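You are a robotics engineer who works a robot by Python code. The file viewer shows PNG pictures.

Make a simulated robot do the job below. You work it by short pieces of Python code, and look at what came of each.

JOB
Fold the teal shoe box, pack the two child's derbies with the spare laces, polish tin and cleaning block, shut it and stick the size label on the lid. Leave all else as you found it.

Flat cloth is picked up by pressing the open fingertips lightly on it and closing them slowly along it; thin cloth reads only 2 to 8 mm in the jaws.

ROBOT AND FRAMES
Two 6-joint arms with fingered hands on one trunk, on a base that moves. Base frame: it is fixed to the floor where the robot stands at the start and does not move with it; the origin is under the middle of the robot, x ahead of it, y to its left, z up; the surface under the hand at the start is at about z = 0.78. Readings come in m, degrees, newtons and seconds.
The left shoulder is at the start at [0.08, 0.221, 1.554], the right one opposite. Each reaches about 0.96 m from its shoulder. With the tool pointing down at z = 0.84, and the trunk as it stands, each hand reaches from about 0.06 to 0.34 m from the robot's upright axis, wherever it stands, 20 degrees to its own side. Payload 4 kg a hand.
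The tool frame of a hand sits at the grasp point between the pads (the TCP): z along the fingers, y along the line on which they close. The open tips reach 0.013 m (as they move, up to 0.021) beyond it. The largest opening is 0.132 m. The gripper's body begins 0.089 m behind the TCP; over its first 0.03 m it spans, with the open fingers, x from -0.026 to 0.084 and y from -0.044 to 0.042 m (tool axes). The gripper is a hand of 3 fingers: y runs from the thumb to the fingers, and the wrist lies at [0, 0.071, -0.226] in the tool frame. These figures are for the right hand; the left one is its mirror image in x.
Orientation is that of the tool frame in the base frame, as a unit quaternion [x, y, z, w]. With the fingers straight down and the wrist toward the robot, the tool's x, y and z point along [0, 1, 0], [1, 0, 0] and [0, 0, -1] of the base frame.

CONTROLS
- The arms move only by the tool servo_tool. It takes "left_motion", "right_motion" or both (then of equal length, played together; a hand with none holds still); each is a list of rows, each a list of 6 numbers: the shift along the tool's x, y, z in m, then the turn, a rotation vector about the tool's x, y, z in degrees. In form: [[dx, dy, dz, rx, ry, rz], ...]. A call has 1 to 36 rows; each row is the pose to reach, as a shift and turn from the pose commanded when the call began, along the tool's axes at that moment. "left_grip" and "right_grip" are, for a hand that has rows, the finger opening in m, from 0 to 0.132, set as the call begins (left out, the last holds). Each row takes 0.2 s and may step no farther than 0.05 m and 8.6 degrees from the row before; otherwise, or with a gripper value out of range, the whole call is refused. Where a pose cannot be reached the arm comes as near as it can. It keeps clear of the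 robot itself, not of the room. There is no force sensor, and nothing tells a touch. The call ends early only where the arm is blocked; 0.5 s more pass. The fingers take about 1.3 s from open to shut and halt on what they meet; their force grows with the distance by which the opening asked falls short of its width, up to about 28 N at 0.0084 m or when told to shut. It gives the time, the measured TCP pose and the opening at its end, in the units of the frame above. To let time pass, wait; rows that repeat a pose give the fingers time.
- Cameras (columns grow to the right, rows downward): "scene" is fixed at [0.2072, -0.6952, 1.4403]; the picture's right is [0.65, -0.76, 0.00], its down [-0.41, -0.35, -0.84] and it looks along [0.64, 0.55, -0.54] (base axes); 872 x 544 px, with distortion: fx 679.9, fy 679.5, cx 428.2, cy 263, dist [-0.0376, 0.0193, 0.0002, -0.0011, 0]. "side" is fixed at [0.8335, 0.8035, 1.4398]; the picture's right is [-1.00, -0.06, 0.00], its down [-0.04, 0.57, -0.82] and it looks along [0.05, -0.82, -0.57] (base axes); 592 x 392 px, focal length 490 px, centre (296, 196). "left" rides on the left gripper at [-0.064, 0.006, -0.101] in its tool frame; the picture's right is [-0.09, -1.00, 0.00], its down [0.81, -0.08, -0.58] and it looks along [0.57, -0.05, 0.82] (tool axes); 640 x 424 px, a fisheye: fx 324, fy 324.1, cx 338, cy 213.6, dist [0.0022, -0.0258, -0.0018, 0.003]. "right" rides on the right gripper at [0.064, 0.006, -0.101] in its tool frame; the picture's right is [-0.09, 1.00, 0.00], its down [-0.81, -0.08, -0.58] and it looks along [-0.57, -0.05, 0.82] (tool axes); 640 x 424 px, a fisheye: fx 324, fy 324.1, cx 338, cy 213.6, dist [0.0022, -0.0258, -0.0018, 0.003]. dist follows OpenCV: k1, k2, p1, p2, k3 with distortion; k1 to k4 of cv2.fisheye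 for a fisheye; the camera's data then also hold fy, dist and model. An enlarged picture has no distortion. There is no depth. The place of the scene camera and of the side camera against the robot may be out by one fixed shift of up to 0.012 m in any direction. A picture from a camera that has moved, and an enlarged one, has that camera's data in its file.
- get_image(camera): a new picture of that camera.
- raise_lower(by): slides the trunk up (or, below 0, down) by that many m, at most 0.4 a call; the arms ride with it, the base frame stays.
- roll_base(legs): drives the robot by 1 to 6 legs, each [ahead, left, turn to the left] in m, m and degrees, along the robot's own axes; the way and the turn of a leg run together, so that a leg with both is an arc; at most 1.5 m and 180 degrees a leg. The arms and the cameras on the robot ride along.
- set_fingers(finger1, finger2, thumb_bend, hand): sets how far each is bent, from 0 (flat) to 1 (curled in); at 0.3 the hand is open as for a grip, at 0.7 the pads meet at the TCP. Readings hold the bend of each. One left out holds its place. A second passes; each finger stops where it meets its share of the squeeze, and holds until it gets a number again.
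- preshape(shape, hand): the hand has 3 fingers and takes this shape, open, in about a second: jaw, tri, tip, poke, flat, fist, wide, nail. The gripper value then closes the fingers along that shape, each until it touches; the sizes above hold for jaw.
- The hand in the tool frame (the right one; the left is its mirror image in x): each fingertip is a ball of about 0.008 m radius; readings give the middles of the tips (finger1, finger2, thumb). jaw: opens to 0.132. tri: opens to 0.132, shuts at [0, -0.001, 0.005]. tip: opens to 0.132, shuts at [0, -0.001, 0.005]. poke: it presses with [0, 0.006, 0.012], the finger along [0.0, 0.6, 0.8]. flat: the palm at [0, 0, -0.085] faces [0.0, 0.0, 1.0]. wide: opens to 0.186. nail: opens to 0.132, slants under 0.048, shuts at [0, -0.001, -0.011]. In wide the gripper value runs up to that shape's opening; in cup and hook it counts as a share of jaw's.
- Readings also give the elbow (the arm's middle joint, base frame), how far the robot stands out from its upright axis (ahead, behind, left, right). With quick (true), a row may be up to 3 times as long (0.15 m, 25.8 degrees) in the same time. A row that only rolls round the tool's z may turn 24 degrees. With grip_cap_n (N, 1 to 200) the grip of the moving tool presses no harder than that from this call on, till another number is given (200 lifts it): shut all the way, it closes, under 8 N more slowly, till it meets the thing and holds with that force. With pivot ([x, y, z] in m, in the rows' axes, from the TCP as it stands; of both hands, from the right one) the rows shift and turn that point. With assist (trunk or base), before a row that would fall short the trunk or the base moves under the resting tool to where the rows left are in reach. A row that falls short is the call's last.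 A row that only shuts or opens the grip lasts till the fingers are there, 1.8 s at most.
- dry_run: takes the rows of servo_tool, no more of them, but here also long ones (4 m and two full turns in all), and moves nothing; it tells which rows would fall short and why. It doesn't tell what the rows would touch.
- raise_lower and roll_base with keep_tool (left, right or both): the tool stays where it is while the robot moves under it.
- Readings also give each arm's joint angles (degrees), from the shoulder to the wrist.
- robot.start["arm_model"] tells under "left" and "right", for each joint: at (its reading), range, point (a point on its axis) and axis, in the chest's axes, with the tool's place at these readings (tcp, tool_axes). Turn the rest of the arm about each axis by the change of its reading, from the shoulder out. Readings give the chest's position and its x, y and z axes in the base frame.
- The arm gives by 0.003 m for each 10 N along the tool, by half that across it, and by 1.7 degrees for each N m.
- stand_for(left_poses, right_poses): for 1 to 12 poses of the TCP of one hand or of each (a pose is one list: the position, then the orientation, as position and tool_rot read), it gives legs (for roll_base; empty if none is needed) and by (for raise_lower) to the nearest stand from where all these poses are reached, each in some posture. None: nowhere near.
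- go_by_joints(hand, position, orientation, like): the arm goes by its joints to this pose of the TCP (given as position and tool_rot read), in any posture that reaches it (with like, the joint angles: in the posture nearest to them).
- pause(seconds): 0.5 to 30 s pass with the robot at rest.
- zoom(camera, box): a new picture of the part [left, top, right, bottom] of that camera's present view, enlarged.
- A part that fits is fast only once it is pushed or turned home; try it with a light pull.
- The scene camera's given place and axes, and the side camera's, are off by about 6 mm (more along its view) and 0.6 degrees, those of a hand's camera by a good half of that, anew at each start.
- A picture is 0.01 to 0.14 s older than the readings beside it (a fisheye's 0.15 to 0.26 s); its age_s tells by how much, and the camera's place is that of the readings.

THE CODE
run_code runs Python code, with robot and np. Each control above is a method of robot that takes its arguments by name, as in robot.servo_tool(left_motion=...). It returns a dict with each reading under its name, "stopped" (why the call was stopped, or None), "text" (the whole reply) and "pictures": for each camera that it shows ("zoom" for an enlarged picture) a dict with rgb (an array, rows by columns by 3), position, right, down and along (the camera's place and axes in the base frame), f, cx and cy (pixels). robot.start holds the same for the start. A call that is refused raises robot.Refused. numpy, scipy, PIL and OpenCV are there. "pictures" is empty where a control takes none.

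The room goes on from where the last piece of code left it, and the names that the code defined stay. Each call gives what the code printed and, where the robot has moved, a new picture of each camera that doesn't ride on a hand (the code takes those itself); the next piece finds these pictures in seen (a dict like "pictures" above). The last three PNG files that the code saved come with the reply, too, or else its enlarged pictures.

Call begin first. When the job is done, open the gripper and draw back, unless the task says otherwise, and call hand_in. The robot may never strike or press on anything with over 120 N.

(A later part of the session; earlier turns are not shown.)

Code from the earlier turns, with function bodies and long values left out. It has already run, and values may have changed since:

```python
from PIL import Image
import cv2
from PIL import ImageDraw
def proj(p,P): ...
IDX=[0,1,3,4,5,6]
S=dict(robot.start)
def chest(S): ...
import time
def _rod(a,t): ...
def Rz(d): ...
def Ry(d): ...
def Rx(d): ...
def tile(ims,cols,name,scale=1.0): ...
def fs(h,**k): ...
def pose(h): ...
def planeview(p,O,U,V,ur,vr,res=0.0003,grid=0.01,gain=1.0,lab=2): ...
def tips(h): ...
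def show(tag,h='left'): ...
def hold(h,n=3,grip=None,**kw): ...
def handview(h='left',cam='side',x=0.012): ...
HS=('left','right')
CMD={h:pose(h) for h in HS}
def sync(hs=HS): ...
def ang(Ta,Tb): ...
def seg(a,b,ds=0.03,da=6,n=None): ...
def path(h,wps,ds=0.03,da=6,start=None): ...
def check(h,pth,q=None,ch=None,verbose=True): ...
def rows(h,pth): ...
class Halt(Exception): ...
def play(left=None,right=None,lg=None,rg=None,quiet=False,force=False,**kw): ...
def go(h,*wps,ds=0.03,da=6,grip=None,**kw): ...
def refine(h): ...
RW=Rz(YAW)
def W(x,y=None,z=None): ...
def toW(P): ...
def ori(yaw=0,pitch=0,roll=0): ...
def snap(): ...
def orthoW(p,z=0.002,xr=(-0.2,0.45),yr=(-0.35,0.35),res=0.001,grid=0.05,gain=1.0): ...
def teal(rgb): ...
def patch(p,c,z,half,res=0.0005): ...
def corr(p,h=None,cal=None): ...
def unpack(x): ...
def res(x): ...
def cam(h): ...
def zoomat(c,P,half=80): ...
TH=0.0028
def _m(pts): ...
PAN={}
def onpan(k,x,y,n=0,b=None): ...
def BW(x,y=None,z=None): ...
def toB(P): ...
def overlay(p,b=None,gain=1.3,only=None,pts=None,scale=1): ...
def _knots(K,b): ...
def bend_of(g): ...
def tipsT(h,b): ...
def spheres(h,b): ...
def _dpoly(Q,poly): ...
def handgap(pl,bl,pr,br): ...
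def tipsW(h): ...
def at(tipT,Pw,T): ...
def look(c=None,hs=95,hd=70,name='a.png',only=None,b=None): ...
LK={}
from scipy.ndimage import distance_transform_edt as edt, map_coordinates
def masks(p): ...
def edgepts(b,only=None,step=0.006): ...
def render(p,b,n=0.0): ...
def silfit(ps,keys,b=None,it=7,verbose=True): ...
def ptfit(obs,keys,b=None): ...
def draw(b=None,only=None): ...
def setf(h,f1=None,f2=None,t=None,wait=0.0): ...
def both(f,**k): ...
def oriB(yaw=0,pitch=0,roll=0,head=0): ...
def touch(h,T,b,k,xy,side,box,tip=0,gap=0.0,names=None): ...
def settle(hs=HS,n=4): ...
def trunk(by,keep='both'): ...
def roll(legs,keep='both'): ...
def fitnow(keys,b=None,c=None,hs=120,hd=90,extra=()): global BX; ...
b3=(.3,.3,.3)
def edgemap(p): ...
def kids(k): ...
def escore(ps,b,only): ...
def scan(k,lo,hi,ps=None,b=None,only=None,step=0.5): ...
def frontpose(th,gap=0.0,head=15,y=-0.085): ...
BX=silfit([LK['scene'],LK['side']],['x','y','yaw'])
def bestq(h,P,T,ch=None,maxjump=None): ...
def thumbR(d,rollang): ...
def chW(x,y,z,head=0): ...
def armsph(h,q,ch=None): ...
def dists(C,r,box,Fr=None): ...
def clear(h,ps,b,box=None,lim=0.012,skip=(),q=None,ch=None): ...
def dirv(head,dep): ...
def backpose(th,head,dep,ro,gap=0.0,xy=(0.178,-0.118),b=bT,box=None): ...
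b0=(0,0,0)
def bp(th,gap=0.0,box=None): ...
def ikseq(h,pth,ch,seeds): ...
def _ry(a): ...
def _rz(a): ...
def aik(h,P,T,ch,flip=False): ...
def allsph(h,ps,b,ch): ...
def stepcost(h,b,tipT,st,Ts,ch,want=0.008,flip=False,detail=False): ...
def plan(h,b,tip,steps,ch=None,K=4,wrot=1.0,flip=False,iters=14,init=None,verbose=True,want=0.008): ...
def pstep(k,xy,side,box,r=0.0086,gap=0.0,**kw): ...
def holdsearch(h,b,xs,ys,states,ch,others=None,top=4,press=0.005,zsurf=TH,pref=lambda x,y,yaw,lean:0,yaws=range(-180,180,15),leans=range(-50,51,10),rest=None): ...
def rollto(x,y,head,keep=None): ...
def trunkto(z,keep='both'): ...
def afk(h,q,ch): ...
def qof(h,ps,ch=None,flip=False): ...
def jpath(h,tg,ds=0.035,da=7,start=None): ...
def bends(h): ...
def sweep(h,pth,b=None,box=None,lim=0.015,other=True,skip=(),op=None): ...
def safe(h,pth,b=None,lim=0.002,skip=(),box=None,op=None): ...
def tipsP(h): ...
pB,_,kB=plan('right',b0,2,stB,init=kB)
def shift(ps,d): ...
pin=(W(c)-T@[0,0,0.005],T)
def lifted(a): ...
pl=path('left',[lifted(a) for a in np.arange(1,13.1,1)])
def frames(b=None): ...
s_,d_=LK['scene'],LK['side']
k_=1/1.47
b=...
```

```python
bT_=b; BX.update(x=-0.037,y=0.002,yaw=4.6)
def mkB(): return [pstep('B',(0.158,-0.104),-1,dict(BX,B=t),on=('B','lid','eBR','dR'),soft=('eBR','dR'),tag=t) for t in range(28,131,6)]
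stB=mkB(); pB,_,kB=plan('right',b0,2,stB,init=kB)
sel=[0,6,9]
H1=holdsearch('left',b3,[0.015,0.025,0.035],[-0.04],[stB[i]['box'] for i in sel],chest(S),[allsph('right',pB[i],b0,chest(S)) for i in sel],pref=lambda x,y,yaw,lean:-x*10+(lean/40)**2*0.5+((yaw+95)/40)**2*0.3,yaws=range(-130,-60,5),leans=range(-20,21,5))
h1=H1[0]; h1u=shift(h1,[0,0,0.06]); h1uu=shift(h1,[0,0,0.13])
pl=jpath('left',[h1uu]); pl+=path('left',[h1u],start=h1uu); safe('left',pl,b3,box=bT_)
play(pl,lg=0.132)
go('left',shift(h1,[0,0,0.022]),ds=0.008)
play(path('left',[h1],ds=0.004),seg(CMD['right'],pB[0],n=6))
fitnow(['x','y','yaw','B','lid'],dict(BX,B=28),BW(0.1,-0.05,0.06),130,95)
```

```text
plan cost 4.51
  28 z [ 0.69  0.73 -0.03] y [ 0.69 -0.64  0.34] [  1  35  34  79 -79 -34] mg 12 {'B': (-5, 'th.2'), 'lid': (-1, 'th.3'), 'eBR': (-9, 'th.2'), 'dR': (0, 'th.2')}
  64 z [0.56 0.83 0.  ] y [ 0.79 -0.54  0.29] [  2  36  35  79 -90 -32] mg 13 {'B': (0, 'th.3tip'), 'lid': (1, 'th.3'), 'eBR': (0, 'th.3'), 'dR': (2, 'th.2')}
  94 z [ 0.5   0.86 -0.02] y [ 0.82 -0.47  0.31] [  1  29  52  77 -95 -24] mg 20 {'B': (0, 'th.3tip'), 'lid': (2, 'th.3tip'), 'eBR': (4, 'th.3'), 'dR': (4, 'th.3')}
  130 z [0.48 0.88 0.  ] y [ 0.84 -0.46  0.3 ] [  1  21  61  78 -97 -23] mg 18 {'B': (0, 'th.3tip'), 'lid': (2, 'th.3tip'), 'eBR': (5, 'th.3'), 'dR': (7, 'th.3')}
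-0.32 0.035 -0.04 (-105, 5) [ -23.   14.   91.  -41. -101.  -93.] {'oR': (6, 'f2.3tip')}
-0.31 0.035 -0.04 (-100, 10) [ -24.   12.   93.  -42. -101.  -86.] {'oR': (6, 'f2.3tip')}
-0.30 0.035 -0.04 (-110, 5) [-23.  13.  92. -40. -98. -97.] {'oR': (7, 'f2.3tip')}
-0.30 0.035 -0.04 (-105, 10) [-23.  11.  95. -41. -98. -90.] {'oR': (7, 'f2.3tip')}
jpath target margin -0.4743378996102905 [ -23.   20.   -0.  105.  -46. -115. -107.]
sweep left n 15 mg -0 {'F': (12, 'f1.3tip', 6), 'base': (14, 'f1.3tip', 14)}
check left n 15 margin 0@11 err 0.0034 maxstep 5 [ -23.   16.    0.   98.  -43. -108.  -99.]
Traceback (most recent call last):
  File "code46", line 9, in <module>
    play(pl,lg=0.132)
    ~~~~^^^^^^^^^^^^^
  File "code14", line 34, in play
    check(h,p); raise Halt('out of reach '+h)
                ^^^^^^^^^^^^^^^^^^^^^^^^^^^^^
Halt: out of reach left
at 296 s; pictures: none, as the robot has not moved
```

```python
h1uu=(shift(h1,[0,0,0.125])[0],oriB(-115,15))
pl=jpath('left',[h1uu]); pl+=path('left',[h1u],start=h1uu); safe('left',pl,b3,box=bT_)
play(pl,lg=0.132)
go('left',shift(h1,[0,0,0.022]),ds=0.008)
play(path('left',[h1],ds=0.004),seg(CMD['right'],pB[0],n=6))
fitnow(['x','y','yaw','B','lid'],dict(BX,B=28),BW(0.1,-0.05,0.06),130,95)
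```

```text
sweep left n 14 mg 7 {'F': (2, 'f1.3tip', 6), 'eFR': (8, 'f2.3tip', 5), 'base': (14, 'f1.3tip', 13)}
left at [ 0.6934 -0.0335  0.8496] err mm [-0.4  0.9 -1.7] deg 0.2 w 0.1317
left at [ 0.6945 -0.0352  0.8132] err mm [ 0.7 -0.8 -0.1] deg 0.4 w 0.1318
left at [ 0.6947 -0.0333  0.7975] err mm [0.9 1.1 6.2] deg 0.3 w 0.132
right at [ 0.8795 -0.1784  0.8418] err mm [-0.1 -1.5 -1.3] deg 1.5 w 0.1952
fit {'x': -0.0272, 'y': 0.0114, 'yaw': 7.85, 'B': 29.25, 'lid': 1.0} cost 9161
at 303 s; pictures: scene, side, a.png, b.png
```

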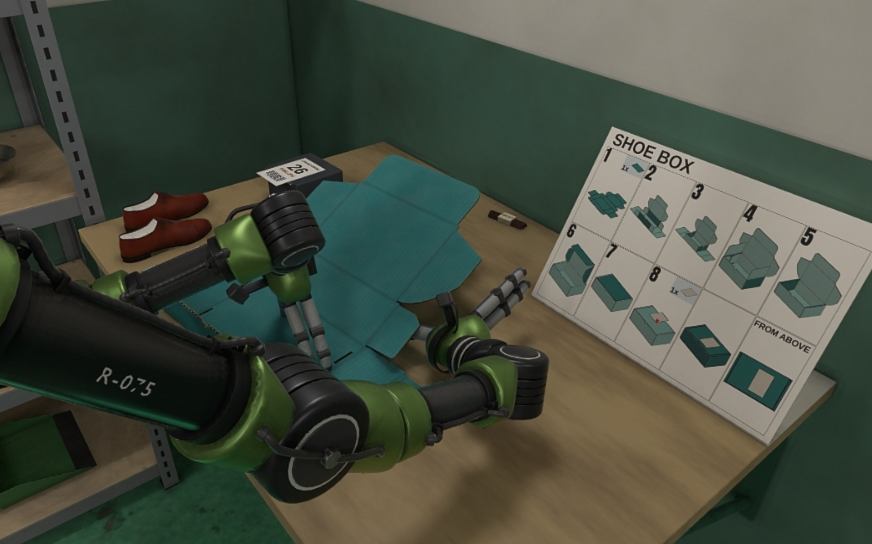

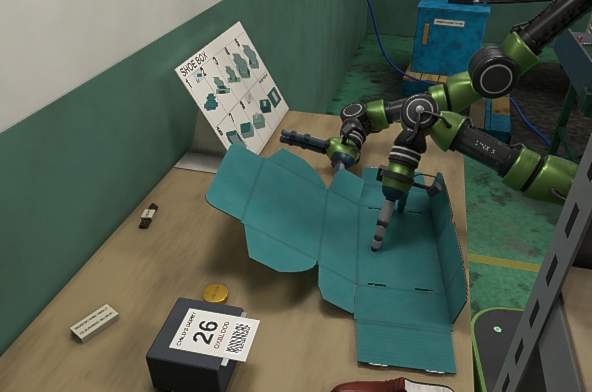

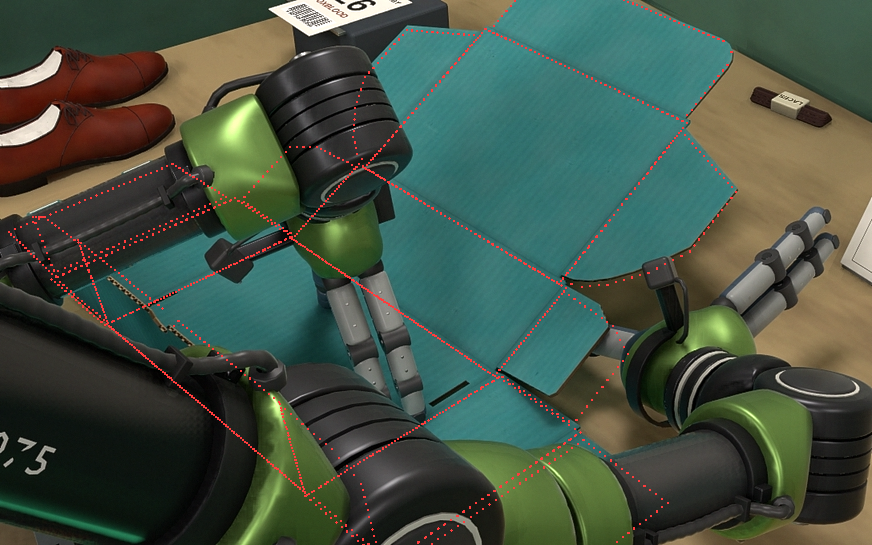

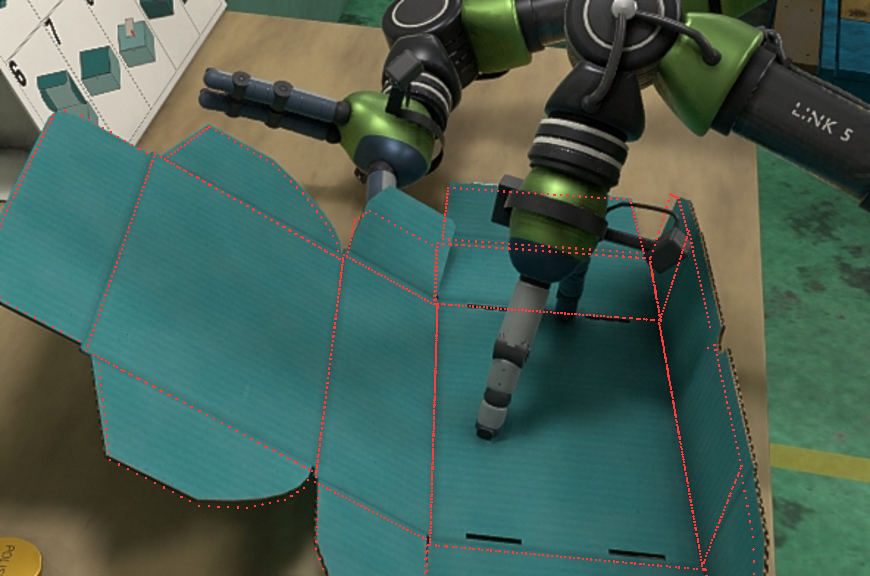

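```python
scan('F',65,95,only=kids('F')); 
def flat(k,Pw,b=None):
    R,t=frames(b)[k]; return (np.asarray(Pw)-t)@R
print('thumb on wall',flat('B',tipsW('right')[2]),tips('right')[2],'left tips',toB(tipsP('left')))
stB=[pstep('B',(np.interp(t,[30,60],[0.150,0.157]),np.interp(t,[30,60],[-0.112,-0.104])),-1,dict(BX,B=t),on=('B','lid','eBR','dR'),soft=('eBR','dR'),tag=t) for t in range(34,131,6)]
pB,_,kB=plan('right',b0,2,stB,init=kB)
for i in(0,5,7,8,9,10): print(stB[i]['tag'],clear('left',CMD['left'],b3,stB[i]['box'],0.03,('table','base','oR'),q=np.array(S['left_joint angles'])))
```

```text
F 80.0 score 0.56 (median 0.36)
thumb on wall [ 0.1394 -0.1238 -0.006 ] [-0.0001 -0.1049 -0.0172] left tips [[-0.0117 -0.1163  0.0114]
 [ 0.0101 -0.1222  0.0121]
 [ 0.0464  0.0239  0.0137]]
plan cost 4.08
  34 z [ 0.71  0.65 -0.28] y [ 0.7  -0.69  0.2 ] [  0  36  37  72 -79 -12] mg 15 {'B': (-5, 'th.3'), 'lid': (5, 'th.3'), 'eBR': (-10, 'th.2'), 'dR': (6, 'th.2')}
  64 z [ 0.62  0.76 -0.21] y [ 0.79 -0.6   0.15] [  0  39  33  75 -88 -16] mg 11 {'B': (-1, 'th.3'), 'lid': (0, 'th.3'), 'eBR': (-1, 'th.2'), 'dR': (0, 'th.2')}
  100 z [ 0.54  0.82 -0.18] y [ 0.84 -0.53  0.13] [  0  33  44  76 -95 -13] mg 20 {'B': (0, 'th.3tip'), 'lid': (3, 'th.3tip'), 'eBR': (4, 'th.3'), 'dR': (5, 'th.3')}
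  130 z [ 0.55  0.82 -0.17] y [ 0.83 -0.53  0.17] [  0  24  59  75 -95 -10] mg 20 {'B': (0, 'th.3tip'), 'lid': (3, 'th.3tip'), 'eBR': (5, 'th.3'), 'dR': (7, 'th.3')}
34 {'B': (28, 'th.3tip')}
64 {'B': (27, 'th.3tip')}
76 {'B': (27, 'th.3tip')}
82 {'B': (27, 'th.3tip')}
88 {'B': (27, 'th.3tip'), 'lid': (20, 'clip')}
94 {'B': (26, 'th.3tip'), 'lid': (6, 'clip'), 'tuck': (19, 'wrist'), 'dR': (19, 'wrist')}
at 303 s; pictures: none, as the robot has not moved
```

```python
play(right=path('right',pB[:9],ds=0.005))
fitnow(['x','y','yaw','B','lid'],dict(BX,B=80),BW(0.06,-0.02,0.12),130,95); print('thumb on wall',flat('B',tipsW('right')[2]))
```

```text
right at [ 0.8641 -0.147   0.8654] err mm [ 2.5 -0.9 -0.2] deg 0.5 w 0.1874
fit {'x': -0.0264, 'y': 0.0146, 'yaw': 8.5687, 'B': 80, 'lid': -8.125} cost 6517
thumb on wall [ 0.1576 -0.1082 -0.0154]
at 308 s; pictures: scene, side, a.png, b.png
```

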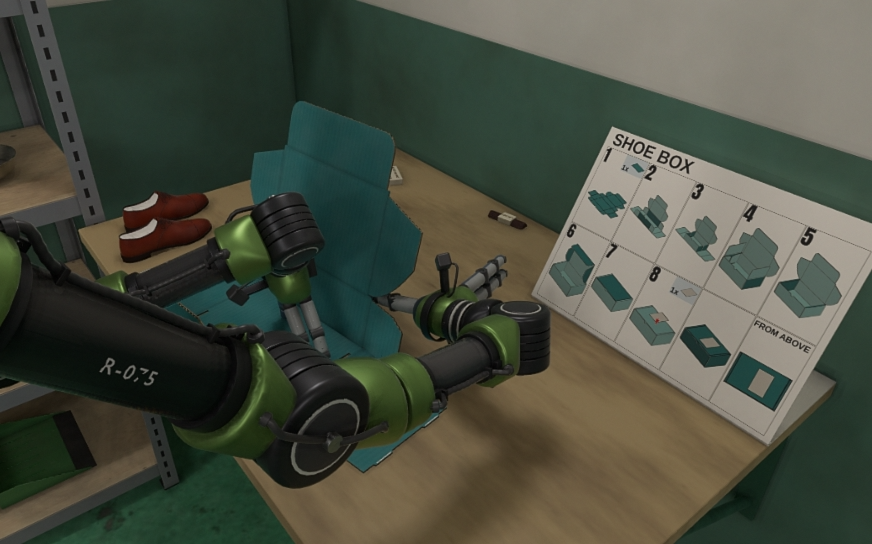

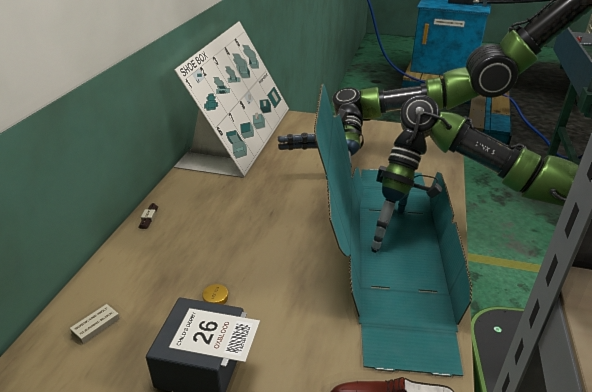

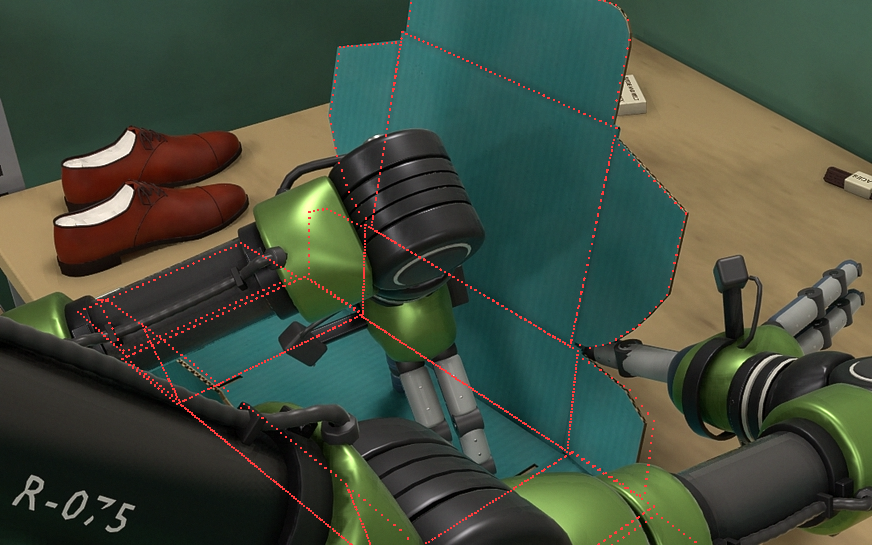

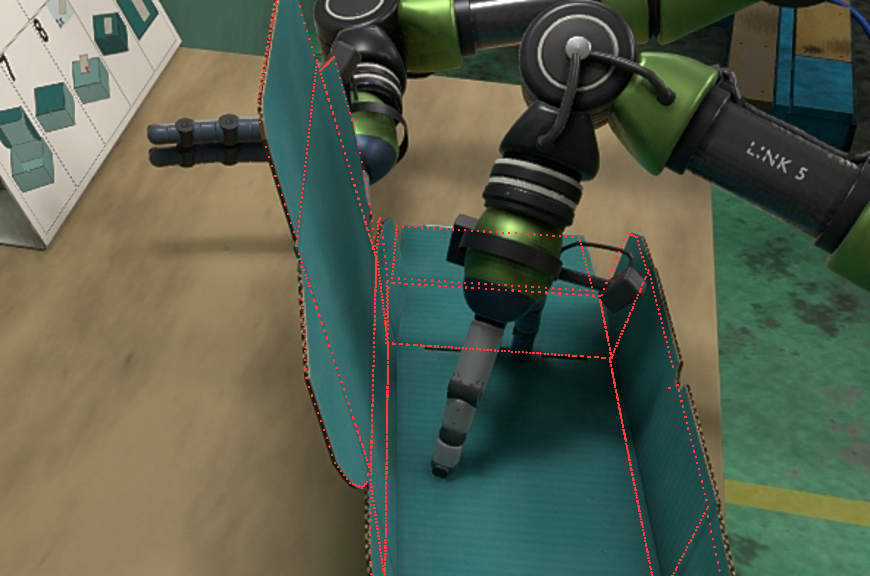

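```python
def _edges():
    E={}
    for k,(par,hp,od,Q) in PAN.items():
        pts=[]; w=[]
        for i in range(len(Q)):
            a,c=Q[i],Q[(i+1)%len(Q)]; n=max(1,int(np.linalg.norm(c-a)/0.005)); s=(np.arange(n)+.5)/n; L=a+s[:,None]*(c-a)
            cr=np.zeros(n,bool)
            for kk,(p2,h2,o2,Q2) in PAN.items():
                if kk==k or p2==k:
                    if h2 is not None: cr|=np.abs((L-np.array(h2))@np.array(o2))<0.001
            pts.append(L); w.append(np.where(cr,0.35,1.0))
        if k=='base':
            for sx in(1,-1):
                for sy in(1,-1): pts.append(np.c_[sx*np.linspace(.027,.061,12),np.full(12,sy*.1215)]); w.append(np.full(12,2.0))
        P=np.vstack(pts); E[k]=(np.c_[P,np.zeros(len(P))],np.concatenate(w))
    return E
EDG=_edges()
def epts(b):
    Fr=frames(b); return np.vstack([EDG[k][0]@Fr[k][0].T+Fr[k][1] for k in PAN]),np.concatenate([EDG[k][1] for k in PAN]),np.concatenate([[k]*len(EDG[k][1]) for k in PAN])
def robsph():
    return np.vstack([allsph(h,pose(h),bends(h),chest(S)) for h in HS])
def visible(p,b,rs):
    Q,w,nm=epts(b); c=toW(p['position']); v=np.ones(len(Q),bool); d=Q-c; Ln=np.linalg.norm(d,axis=1); u=d/Ln[:,None]
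    for k,(R,t) in frames(b).items():
        den=u@R[:,2]; s=((t-c)@R[:,2])/np.where(np.abs(den)<1e-6,1e-6,den); X=(c+u*s[:,None]-t)@R; m=(s>0)&(s<Ln-0.004)&(nm!=k)
        if m.any():
            X[:,2]=0; idx=np.where(m)[0]; v[idx[_dpoly(X[idx],PAN[k][3])==0]]=False
    for sc in np.c_[toW(rs[:,:3]),rs[:,3]]:
        if np.linalg.norm(sc[:3]-c)<sc[3]+0.02: continue
        s=u@(sc[:3]-c); v&=~((s>0)&(s<Ln)&(np.linalg.norm(c+u*s[:,None]-sc[:3],axis=1)<sc[3]+0.002))
    return v
def emaps(p):
    if 'ems' not in p:
        g=np.log(np.asarray(p['rgb']).astype(np.float32)+12); g=cv2.GaussianBlur(g,(0,0),0.8)
        m=np.sqrt((cv2.Sobel(g,-1,1,0)**2+cv2.Sobel(g,-1,0,1)**2).sum(-1)); m=np.minimum(m,0.6)
        tl,_=masks(p); near=cv2.dilate(tl.astype(np.uint8),np.ones((7,7)))>0; m=m*near
        p['ems']=[cv2.GaussianBlur(m,(0,0),s) for s in(6,3,1.6)]
    return p['ems']
def efit(ps,keys,b=None,levels=(0,1,2),verbose=True):
    b=dict(b or BX); rs=robsph(); sc_=np.array([0.001 if k in('x','y','z') else 0.3 if k in('yaw','pitch','roll') else 0.7 for k in keys])
    for lv in levels:
        vis=[visible(p,b,rs) for p in ps]
        def f(x):
            b2=dict(b); b2.update({k:b[k]+v for k,v in zip(keys,x*sc_)}); Q,w,_=epts(b2); Q=W(Q); s=0
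            for p,v in zip(ps,vis):
                uv=proj(p,Q[v]); s+=(map_coordinates(emaps(p)[lv],[uv[:,1],uv[:,0]],order=1,cval=0.05)*w[v]).sum()
            return -s
        x=np.zeros(len(keys)); c=f(x); st=(4,2,1)[lv]
        while st>(0.9,0.45,0.2)[lv]:
            imp=False
            dirs=list(np.eye(len(keys)))
            for i,k in enumerate(keys):
                for j,k2 in enumerate(keys):
                    if k2 in PAN and PAN[k2][0]==k: d=np.zeros(len(keys)); d[i]=1; d[j]=-1.4; dirs.append(d)
            for d in dirs:
                for sg in(1,-1):
                    c2=f(x+sg*st*d)
                    if c2<c-1e-6: x=x+sg*st*d; c=c2; imp=True; break
            if not imp: st/=2
        b.update({k:float(b[k]+v) for k,v in zip(keys,x*sc_)})
    if verbose: print('efit',{k:round(b[k],4 if k in'xyz' else 1) for k in keys},'score %.0f'%-c)
    b['_s']=-c; return b
def overlay(p,b=None,gain=1.3,only=None,pts=None,scale=1):
    I=Image.fromarray(np.clip(np.asarray(p['rgb'])*float(gain),0,255).astype(np.uint8))
    if scale!=1: I=I.resize((int(I.width*scale),int(I.height*scale)),Image.BICUBIC)
    d=ImageDraw.Draw(I)
    if only!=[]:
        b=b or BX; Q,w,nm=epts(b); v=visible(p,b,robsph())
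        if only is not None: v&=np.isin(nm,only)
        for u in (proj(p,W(Q[v]))+0.5)*scale-0.5:
            if u[0]>-1e3: d.ellipse([u[0]-.7,u[1]-.7,u[0]+.7,u[1]+.7],fill=(255,60,60))
    if pts is not None:
        for u in (proj(p,np.array(pts))+0.5)*scale-0.5: d.ellipse([u[0]-2,u[1]-2,u[0]+2,u[1]+2],outline=(255,255,0))
    return I
def efitnow(keys,upd_={},c=None,hs=130,hd=95,hands=(),starts=({},)):
    global BX
    look(c if c is not None else BW(0.03,0,0.1),hs,hd); ps=[LK['scene'],LK['side']]
    for h in hands: LK[h]=cam(h); ps.append(LK[h])
    o=[efit(ps,keys,dict(BX,**{**upd_,**s}),verbose=len(starts)==1) for s in starts]; BX=max(o,key=lambda b:b['_s'])
    if len(starts)>1: print('efit',{k:round(BX[k],4 if k in'xyz' else 1) for k in keys},[round(b['_s']) for b in o])
    draw()
    if hands: tile([overlay(LK[h]) for h in hands],2,'c.png')
t0=time.time()
efitnow(['x','y','yaw','B','lid','F','eBR','dR'],dict(B=76,lid=0,x=-0.030),hands=HS,starts=({},dict(eBR=12),dict(x=-0.034,eBR=12))); print(time.time()-t0)
```

```text
efit {'x': -0.0315, 'y': 0.0134, 'yaw': 9.2, 'B': 75.5, 'lid': -3.1, 'F': 81.0, 'eBR': 7.4, 'dR': 2.0} [598, 599, 599]
12.065849781036377
at 308 s; pictures: a.png, b.png, c.png
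```

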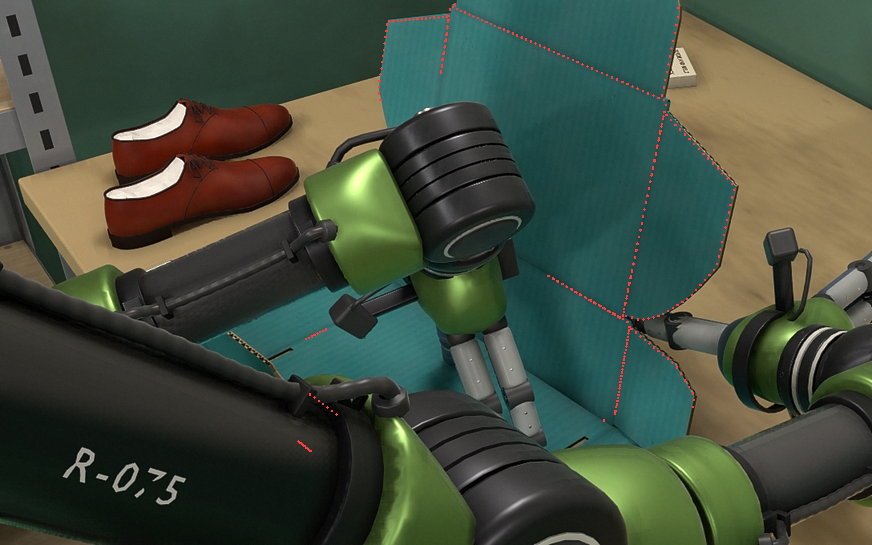

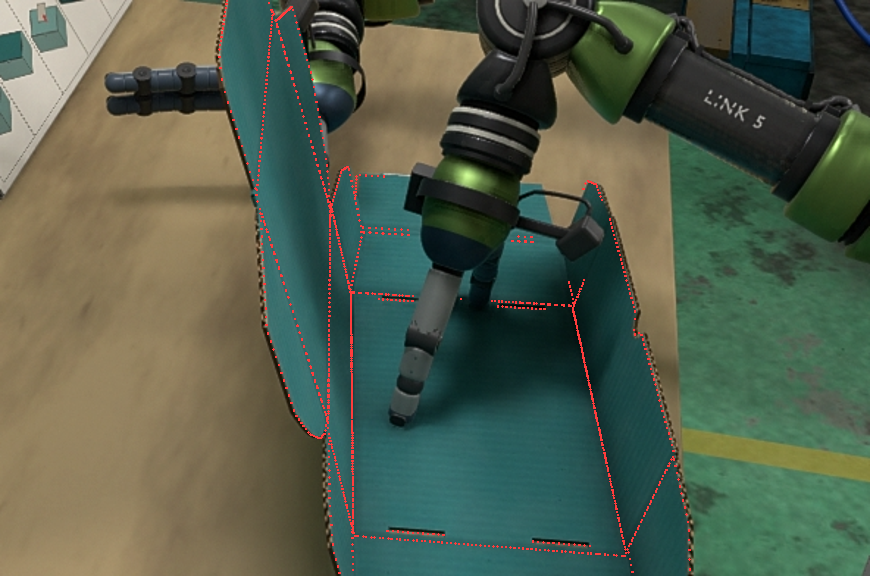

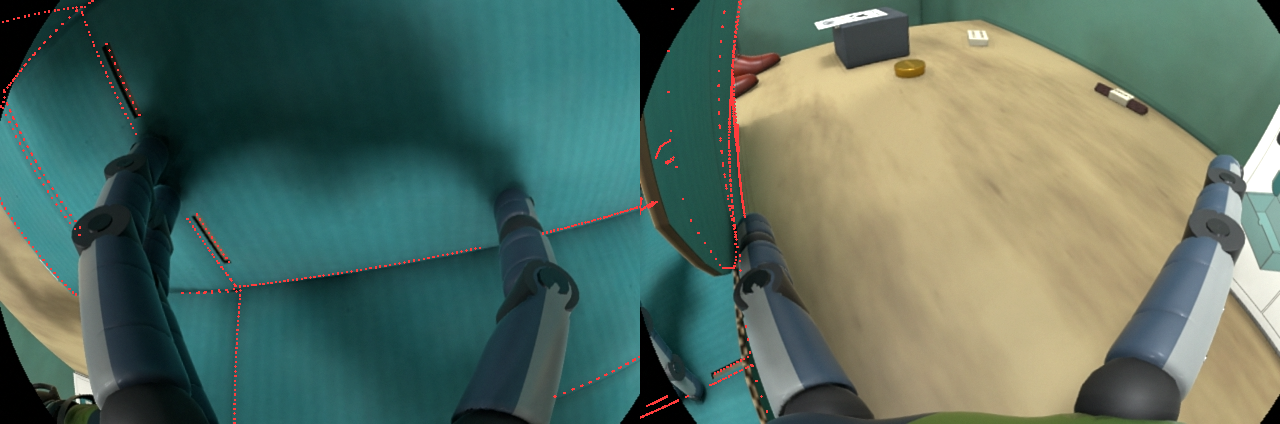

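```python
BX['lid']=0; BX['dR']=0; BX['eBR']=3
stB=[pstep('B',(0.157,-0.104),-1,dict(BX,B=t),on=('B','lid','eBR','dR'),soft=('eBR','dR'),tag=t) for t in range(76,137,6)]
pB,_,kB2=plan('right',b0,2,stB,init=[CMD['right'][1]],K=2)
sel=[2,6,10]; oth=[allsph('right',pB[i],b0,chest(S)) for i in sel]
res2=[]
for nm_,bb,tp in(('thumb',b0,2),('fingers',(0.2,0.2,0.0),0),('closed',(.66,.66,.66),2)):
  for x,y in((0.0,-0.07),(0.0,-0.02),(-0.03,-0.07),(0.01,0.04)):
    st=[dict(p=BW(x,y,TH+0.008-0.003),box=stB[i]['box'],rest=('base','table','oR','oL'),other=o,fn=lambda Ts:0*Ts[:,0,0]) for i,o in zip(sel[::-1],oth[::-1])]
    o,c,k=plan('left',bb,tp,st,K=1,iters=8,verbose=False); res2.append((c,nm_,x,y,o[0],bb))
    Tb=(RW@Rz(BX['yaw'])).T@o[0][1]; print('%.2f'%c,nm_,x,y,Tb[:,2].round(2),Tb[:,1].round(2),qof('left',o[0])[0][IDX].round(),clear('left',o[0],bb,stB[10]['box'],0.012,('table',),q=qof('left',o[0])[0]))
```

```text
plan cost 0.01
  76 z [ 0.49  0.72 -0.49] y [ 0.85 -0.52  0.08] [ -3  43  36  64 -94   2] mg 14 {'B': (0, 'th.3tip'), 'lid': (1, 'th.3'), 'eBR': (3, 'th.3'), 'dR': (2, 'th.3')}
  136 z [ 0.49  0.72 -0.49] y [ 0.85 -0.52  0.08] [ -3  25  64  65 -99  12] mg 16 {'B': (0, 'th.3tip'), 'lid': (3, 'th.3tip')}
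8.62 thumb 0.0 -0.07 [ 0.79  0.58 -0.2 ] [-0.49  0.8   0.35] [-34. -22. 107. -56. -35. 145.] {'base': (-4, 'th.3tip'), 'F': (-12, 'th.1')}
8.36 thumb 0.0 -0.02 [0.79 0.61 0.05] [-0.5   0.58  0.64] [-33. -22. 107. -63. -42. 129.] {'base': (-4, 'th.3tip'), 'F': (-12, 'th.1'), 'lid': (8, 'f1.3tip'), 'tuck': (11, 'f1.3tip')}
7.69 thumb -0.03 -0.07 [ 0.32  0.04 -0.95] [-0.95  0.06 -0.32] [ -38.  -22.  114.  -45.  -50. -128.] {'base': (-4, 'th.3tip'), 'F': (-12, 'th.1')}
13.32 thumb 0.01 0.04 [0.78 0.61 0.12] [-0.57  0.63  0.53] [-17. -26. 103. -83. -22. 149.] {'base': (-4, 'th.3tip'), 'F': (-10, 'th.1')}
18.32 fingers 0.0 -0.07 [0.99 0.05 0.1 ] [ 0.11 -0.39 -0.91] [ -36.  -10.   78. -139.  -84.  -22.] {'base': (-3, 'f1.3tip'), 'F': (-10, 'f1.1'), 'lid': (-9, 'th.1')}
16.12 fingers 0.0 -0.02 [0.98 0.18 0.1 ] [ 0.17 -0.43 -0.89] [ -32.  -11.   79. -136.  -87.  -22.] {'base': (-3, 'f1.3tip'), 'F': (-10, 'f1.1'), 'lid': (-9, 'th.2')}
7.28 fingers -0.03 -0.07 [ 0.7  -0.1  -0.71] [ 0.66 -0.31  0.69] [-23. -16. 111.  -9. -92.   6.] {'base': (-3, 'f1.3tip'), 'F': (-10, 'f2.1'), 'tuck': (12, 'wrist')}
37.92 fingers 0.01 0.04 [ 0.81 -0.55 -0.23] [ 0.44  0.81 -0.39] [ 16. -14.  91.  96. -86.  13.] {'base': (-9, 'f2.2'), 'F': (-10, 'f2.1'), 'eFR': (10, 'th.3tip')}
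36.80 closed 0.0 -0.07 [ 0.93  0.14 -0.34] [-0.04  0.96  0.29] [-23. -20. 105.  22. -24.  66.] {'base': (-6, 'f2.3tip'), 'F': (-12, 'th.1'), 'lid': (10, 'cam')}
36.20 closed 0.0 -0.02 [ 0.93  0.2  -0.32] [-0.06  0.92  0.4 ] [-16. -22. 107.  24. -29.  56.] {'base': (-4, 'th.3tip'), 'F': (-12, 'th.1')}
13.12 closed -0.03 -0.07 [ 0.81 -0.21 -0.55] [ 0.07 -0.9   0.44] [-36. -13. 110. -44. -84. -18.] {'base': (-4, 'th.3tip'), 'F': (-12, 'th.1'), 'eFR': (6, 'f1.1')}
59.83 closed 0.01 0.04 [ 0.94  0.19 -0.3 ] [-0.06  0.92  0.39] [ -0. -22. 107.  46. -36.  28.] {'base': (-4, 'th.2'), 'F': (-17, 'body'), 'lid': (9, 'cam')}
at 308 s; pictures: none, as the robot has not moved
```

```python
play(right=path('right',pB[:3],ds=0.006))
Tk=CMD['right'][1]
def thumbat(t,T,gap=0.0,xy=(0.157,-0.104)): return at(tipsT('right',b0)[2],pstep('B',xy,-1,dict(BX,B=t),gap=gap)['p'],T)
pr=path('right',[thumbat(t,Tk) for t in range(84,51,-4)]); sweep('right',pr,skip=('B','lid','eBR','dR')); play(right=pr)
efitnow(['x','y','yaw','B','lid','eBR'],dict(B=54),hands=())
H2=holdsearch('left',b3,[-0.02,0.0,0.02],[0.15,0.17,0.19,0.21,0.23],[stB[i]['box'] for i in(0,6,10)],chest(S),None,press=0.008,pref=lambda x,y,yaw,lean:y*10+(lean/40)**2*0.5,yaws=range(-180,180,10),top=8)
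```

```text
right at [ 0.8563 -0.1348  0.8581] err mm [0.2 0.7 1.6] deg 0.5 w 0.1931
sweep right n 9 mg -18 {}
check right n 9 margin 12@5 err 0.0175 maxstep 12 [ -3.  49.   0.  22.  63. -91.  -5.]
Traceback (most recent call last):
  File "code52", line 5, in <module>
    pr=path('right',[thumbat(t,Tk) for t in range(84,51,-4)]); sweep('right',pr,skip=('B','lid','eBR','dR')); play(right=pr)
                                                                                                              ~~~~^^^^^^^^^^
  File "code14", line 34, in play
    check(h,p); raise Halt('out of reach '+h)
                ^^^^^^^^^^^^^^^^^^^^^^^^^^^^^
Halt: out of reach right
at 311 s; pictures: scene, side
```

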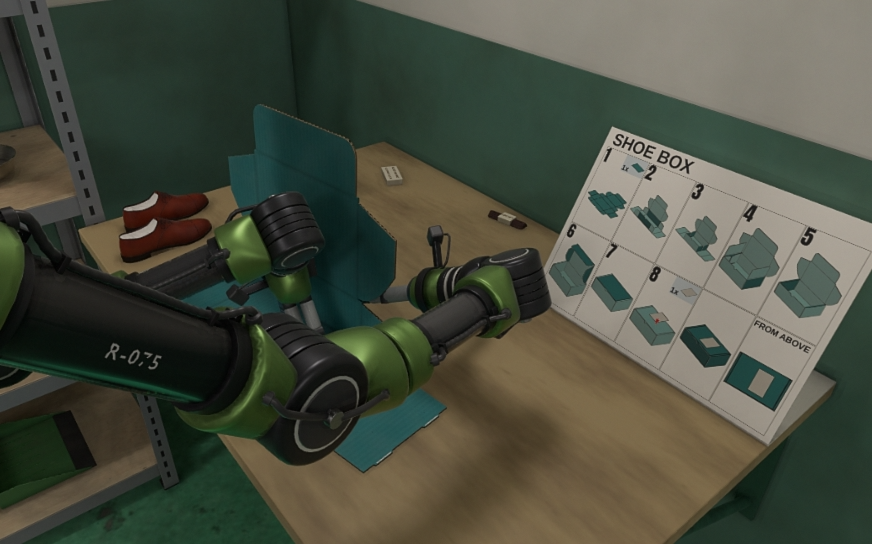

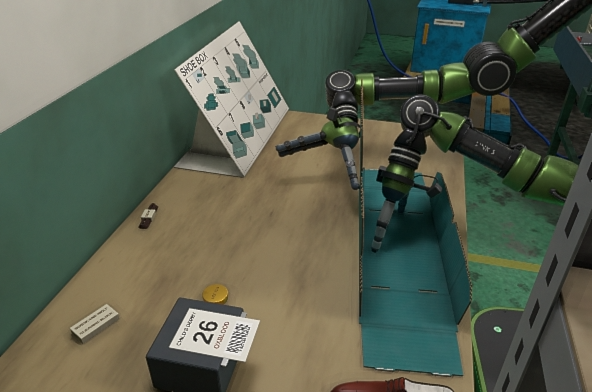

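```python
stR=[pstep('B',(0.157,-0.104),-1,dict(BX,B=t),on=('B','lid','eBR','dR'),soft=('eBR','dR'),tag=t) for t in range(84,51,-4)]
pR,_,_=plan('right',b0,2,stR,init=[Tk],K=2,wrot=0.5)
play(right=path('right',pR,ds=0.008,da=3))
efitnow(['x','y','yaw','B','lid','eBR'],dict(B=54),hands=())
H2=holdsearch('left',b3,[-0.02,0.0,0.02],[0.15,0.17,0.19,0.21,0.23],[stB[i]['box'] for i in(0,6,10)],chest(S),None,press=0.008,pref=lambda x,y,yaw,lean:y*10+(lean/40)**2*0.5,yaws=range(-180,180,10),top=8)
```

```text
plan cost 2.26
  84 z [ 0.48  0.72 -0.5 ] y [ 0.77 -0.62 -0.15] [ -1  39  37  72 -94  12] mg 15 {'B': (0, 'th.3tip'), 'lid': (2, 'th.3'), 'eBR': (3, 'th.3'), 'dR': (4, 'th.3')}
  52 z [ 0.62  0.64 -0.46] y [ 0.67 -0.73 -0.13] [ -1  39  33  75 -84   7] mg 11 {'B': (-3, 'th.3'), 'lid': (0, 'th.3'), 'eBR': (-5, 'th.2'), 'dR': (-1, 'th.2')}
right at [ 0.882  -0.1596  0.8146] err mm [2.3 0.  0.3] deg 0.2 w 0.1982
efit {'x': -0.0312, 'y': 0.0136, 'yaw': 8.9, 'B': 60.3, 'lid': -3.3, 'eBR': 7.4} score 386
2.46 0.0 0.23 (-130, 20) [  24.   -1.  107.   -4.  -62. -145.] {'oL': (-8, 'f1.3tip'), 'iL': (-5, 'th.3tip')}
2.46 0.02 0.23 (-130, 20) [  23.    1.  104.   -5.  -62. -144.] {'oL': (-8, 'f1.3tip'), 'iL': (-5, 'th.3tip')}
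2.56 0.0 0.23 (-140, 20) [  27.   -0.  106.    6.  -62. -159.] {'eFL': (10, 'f1.3'), 'oL': (-8, 'f1.3tip'), 'sL': (9, 'f1.3'), 'iL': (-5, 'th.3tip')}
2.66 0.0 0.23 (-140, 10) [  21.    2.  105.   -6.  -66. -156.] {'eFL': (10, 'f1.3tip'), 'oL': (-8, 'f1.3tip'), 'sL': (10, 'f1.3'), 'iL': (-6, 'th.3tip')}
2.79 0.02 0.21 (-140, 30) [  28.   -0.  103.   16.  -57. -159.] {'oL': (-8, 'f1.3tip'), 'iL': (-4, 'th.3tip')}
2.81 0.02 0.23 (-120, 20) [  21.    1.  105.  -14.  -64. -131.] {'oL': (-8, 'f1.3tip'), 'iL': (-5, 'th.3tip'), 'dL': (11, 'flange')}
2.87 0.0 0.21 (-140, 30) [  30.   -3.  106.   17.  -58. -160.] {'eFL': (9, 'f1.2'), 'oL': (-8, 'f1.3tip'), 'iL': (-4, 'th.3tip')}
2.93 0.0 0.21 (-130, 30) [  27.   -5.  109.    6.  -55. -145.] {'oL': (-8, 'f1.3tip'), 'iL': (-4, 'th.3tip')}
at 314 s; pictures: scene, side, a.png, b.png
```

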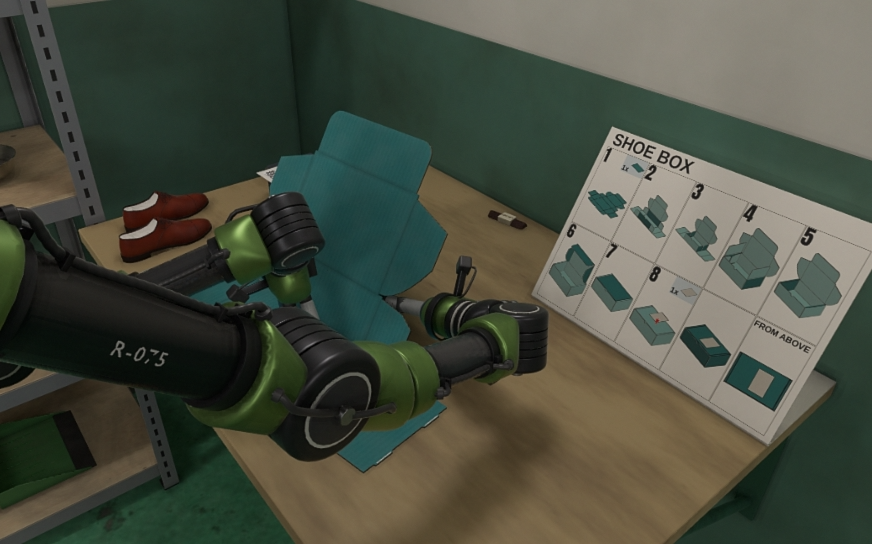

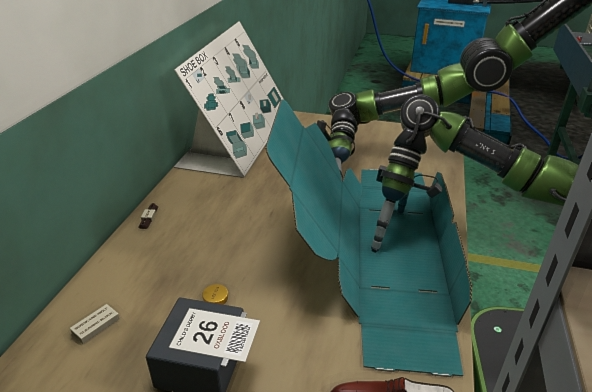

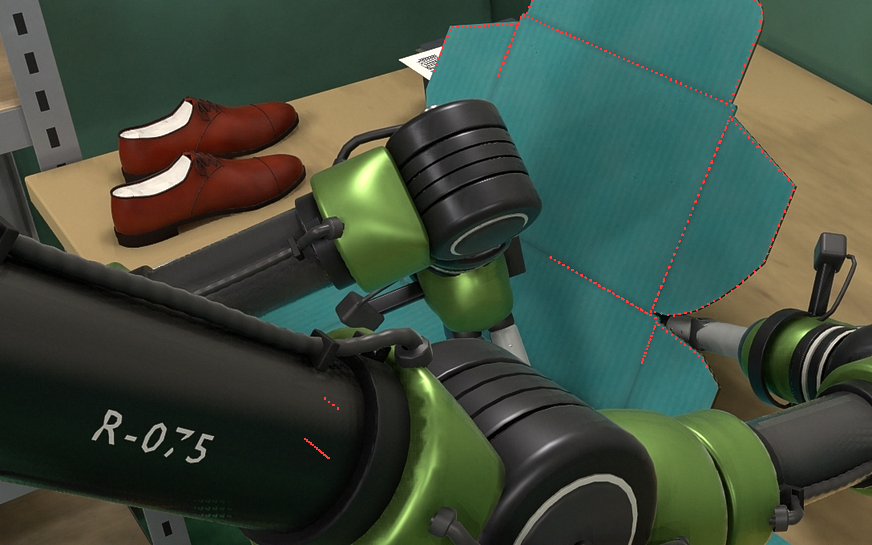

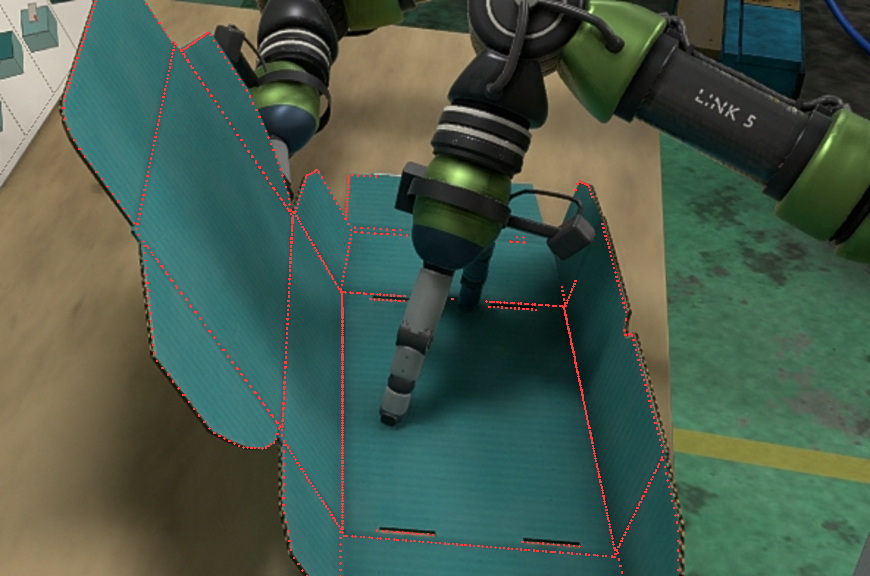

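```python
BX['lid']=-2
h2=H2[0]; h2u=shift(h2,[0,0,0.05]); h2uu=shift(h2,[0,-0.02,0.125])
u1=shift(CMD['left'],[0,0,0.03]); u2=(shift(CMD['left'],[-0.0,0.02,0.12])[0],oriB(-115,18))
go('left',u1,ds=0.015)
pl=jpath('left',[u2,h2uu]); pl+=path('left',[h2u],start=h2uu); safe('left',pl,b3,skip=('base',))
play(pl); go('left',h2,ds=0.008); print(toB(tipsP('left')))
efitnow(['x','y','yaw','B','lid','eBR'],{},hands=())
```

```text
left at [ 0.6944 -0.0355  0.8211] err mm [ 0.6 -1.1 -0.2] deg 0.1 w 0.1315
sweep left n 14 mg 12 {}
left at [0.6811 0.2512 0.8384] err mm [ 0.1  0.8 -1.4] deg 0.3 w 0.132
left at [0.683  0.2515 0.7961] err mm [2.  1.1 6.3] deg 1.2 w 0.1319
[[-0.056   0.1801  0.0099]
 [-0.037   0.1668  0.0173]
 [ 0.05    0.2887  0.0103]]
efit {'x': -0.0372, 'y': 0.0156, 'yaw': 7.2, 'B': 52.9, 'lid': -3.8, 'eBR': 7.6} score 484
at 322 s; pictures: scene, side, a.png, b.png
```

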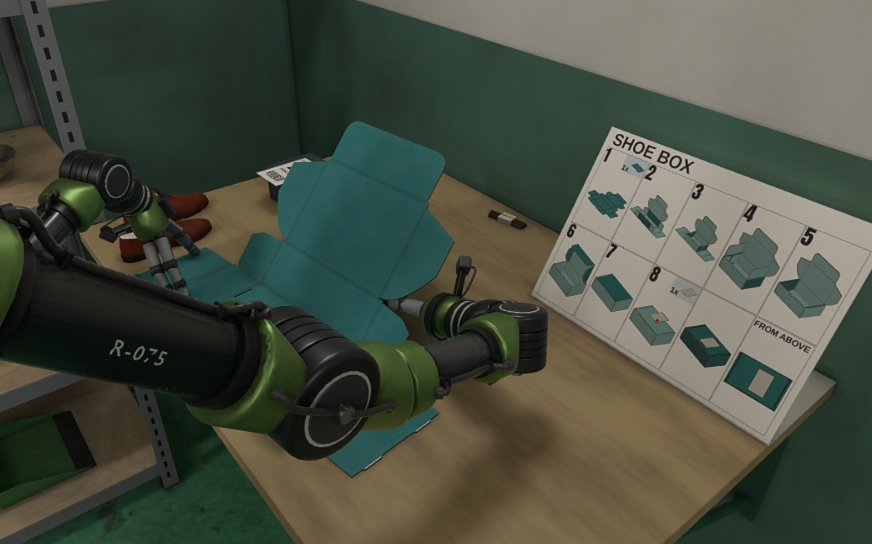

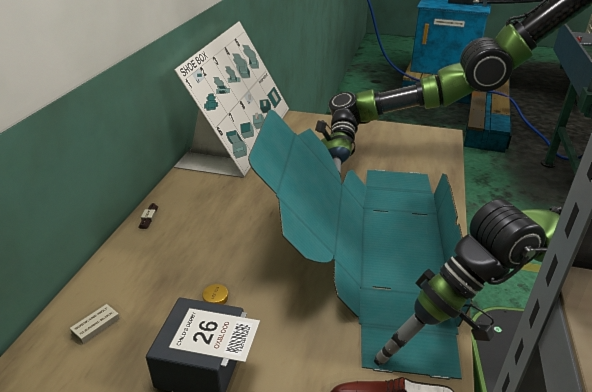

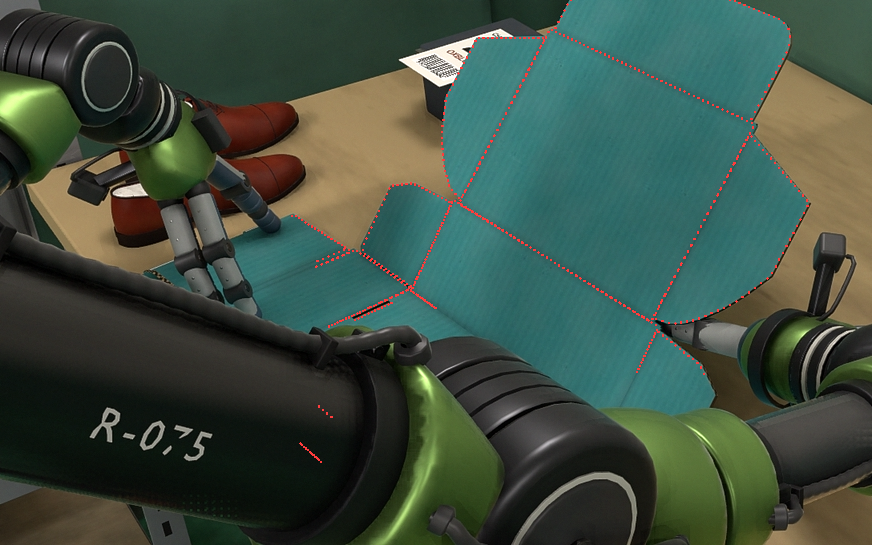

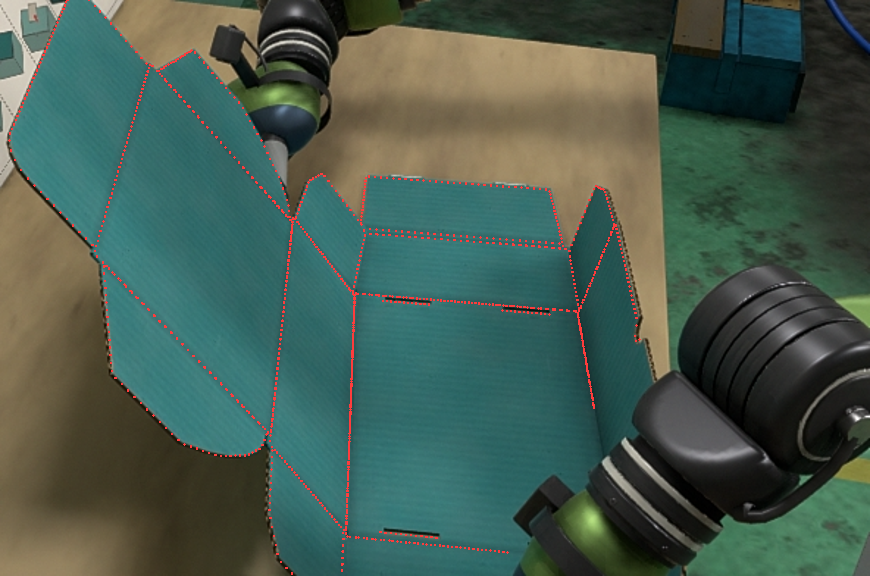

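```python
def backsteps(ts): return [pstep('B',(0.157,-0.102),-1,dict(BX,B=t,lid=0,eBR=3),on=('B','lid','eBR','dR'),soft=('eBR','dR'),tag=t) for t in ts]
stB=backsteps(range(56,113,4)); pB,_,k2=plan('right',b0,2,stB,init=[CMD['right'][1]],K=2)
play(right=path('right',pB,ds=0.008,da=3))
efitnow(['x','y','yaw','B','lid','eBR'],dict(B=106,lid=0),hands=(),starts=({},dict(yaw=5,x=-0.045,B=100),dict(yaw=3,x=-0.05,B=95)))
print(flat('B',tipsW('right')[2]))
```

```text
plan cost 0.81
  56 z [ 0.55  0.69 -0.47] y [ 0.72 -0.68 -0.15] [ -1  40  31  75 -86   6] mg 9 {'B': (-2, 'th.2'), 'lid': (0, 'th.3'), 'eBR': (-2, 'th.2'), 'dR': (-1, 'th.2')}
  112 z [ 0.42  0.79 -0.46] y [ 0.82 -0.54 -0.2 ] [ -1  32  47  75 -98  13] mg 17 {'B': (0, 'th.3tip'), 'lid': (3, 'th.3tip'), 'eBR': (6, 'th.3'), 'dR': (7, 'th.3')}
right at [ 0.8084 -0.1355  0.8275] err mm [-1.3 -0.5  0.1] deg 0.3 w 0.1957
efit {'x': -0.06, 'y': 0.0064, 'yaw': 1.3, 'B': 92.1, 'lid': -0.2, 'eBR': 5.7} [427, 427, 427]
[ 0.1578 -0.0876 -0.0134]
at 326 s; pictures: scene, side, a.png, b.png
```

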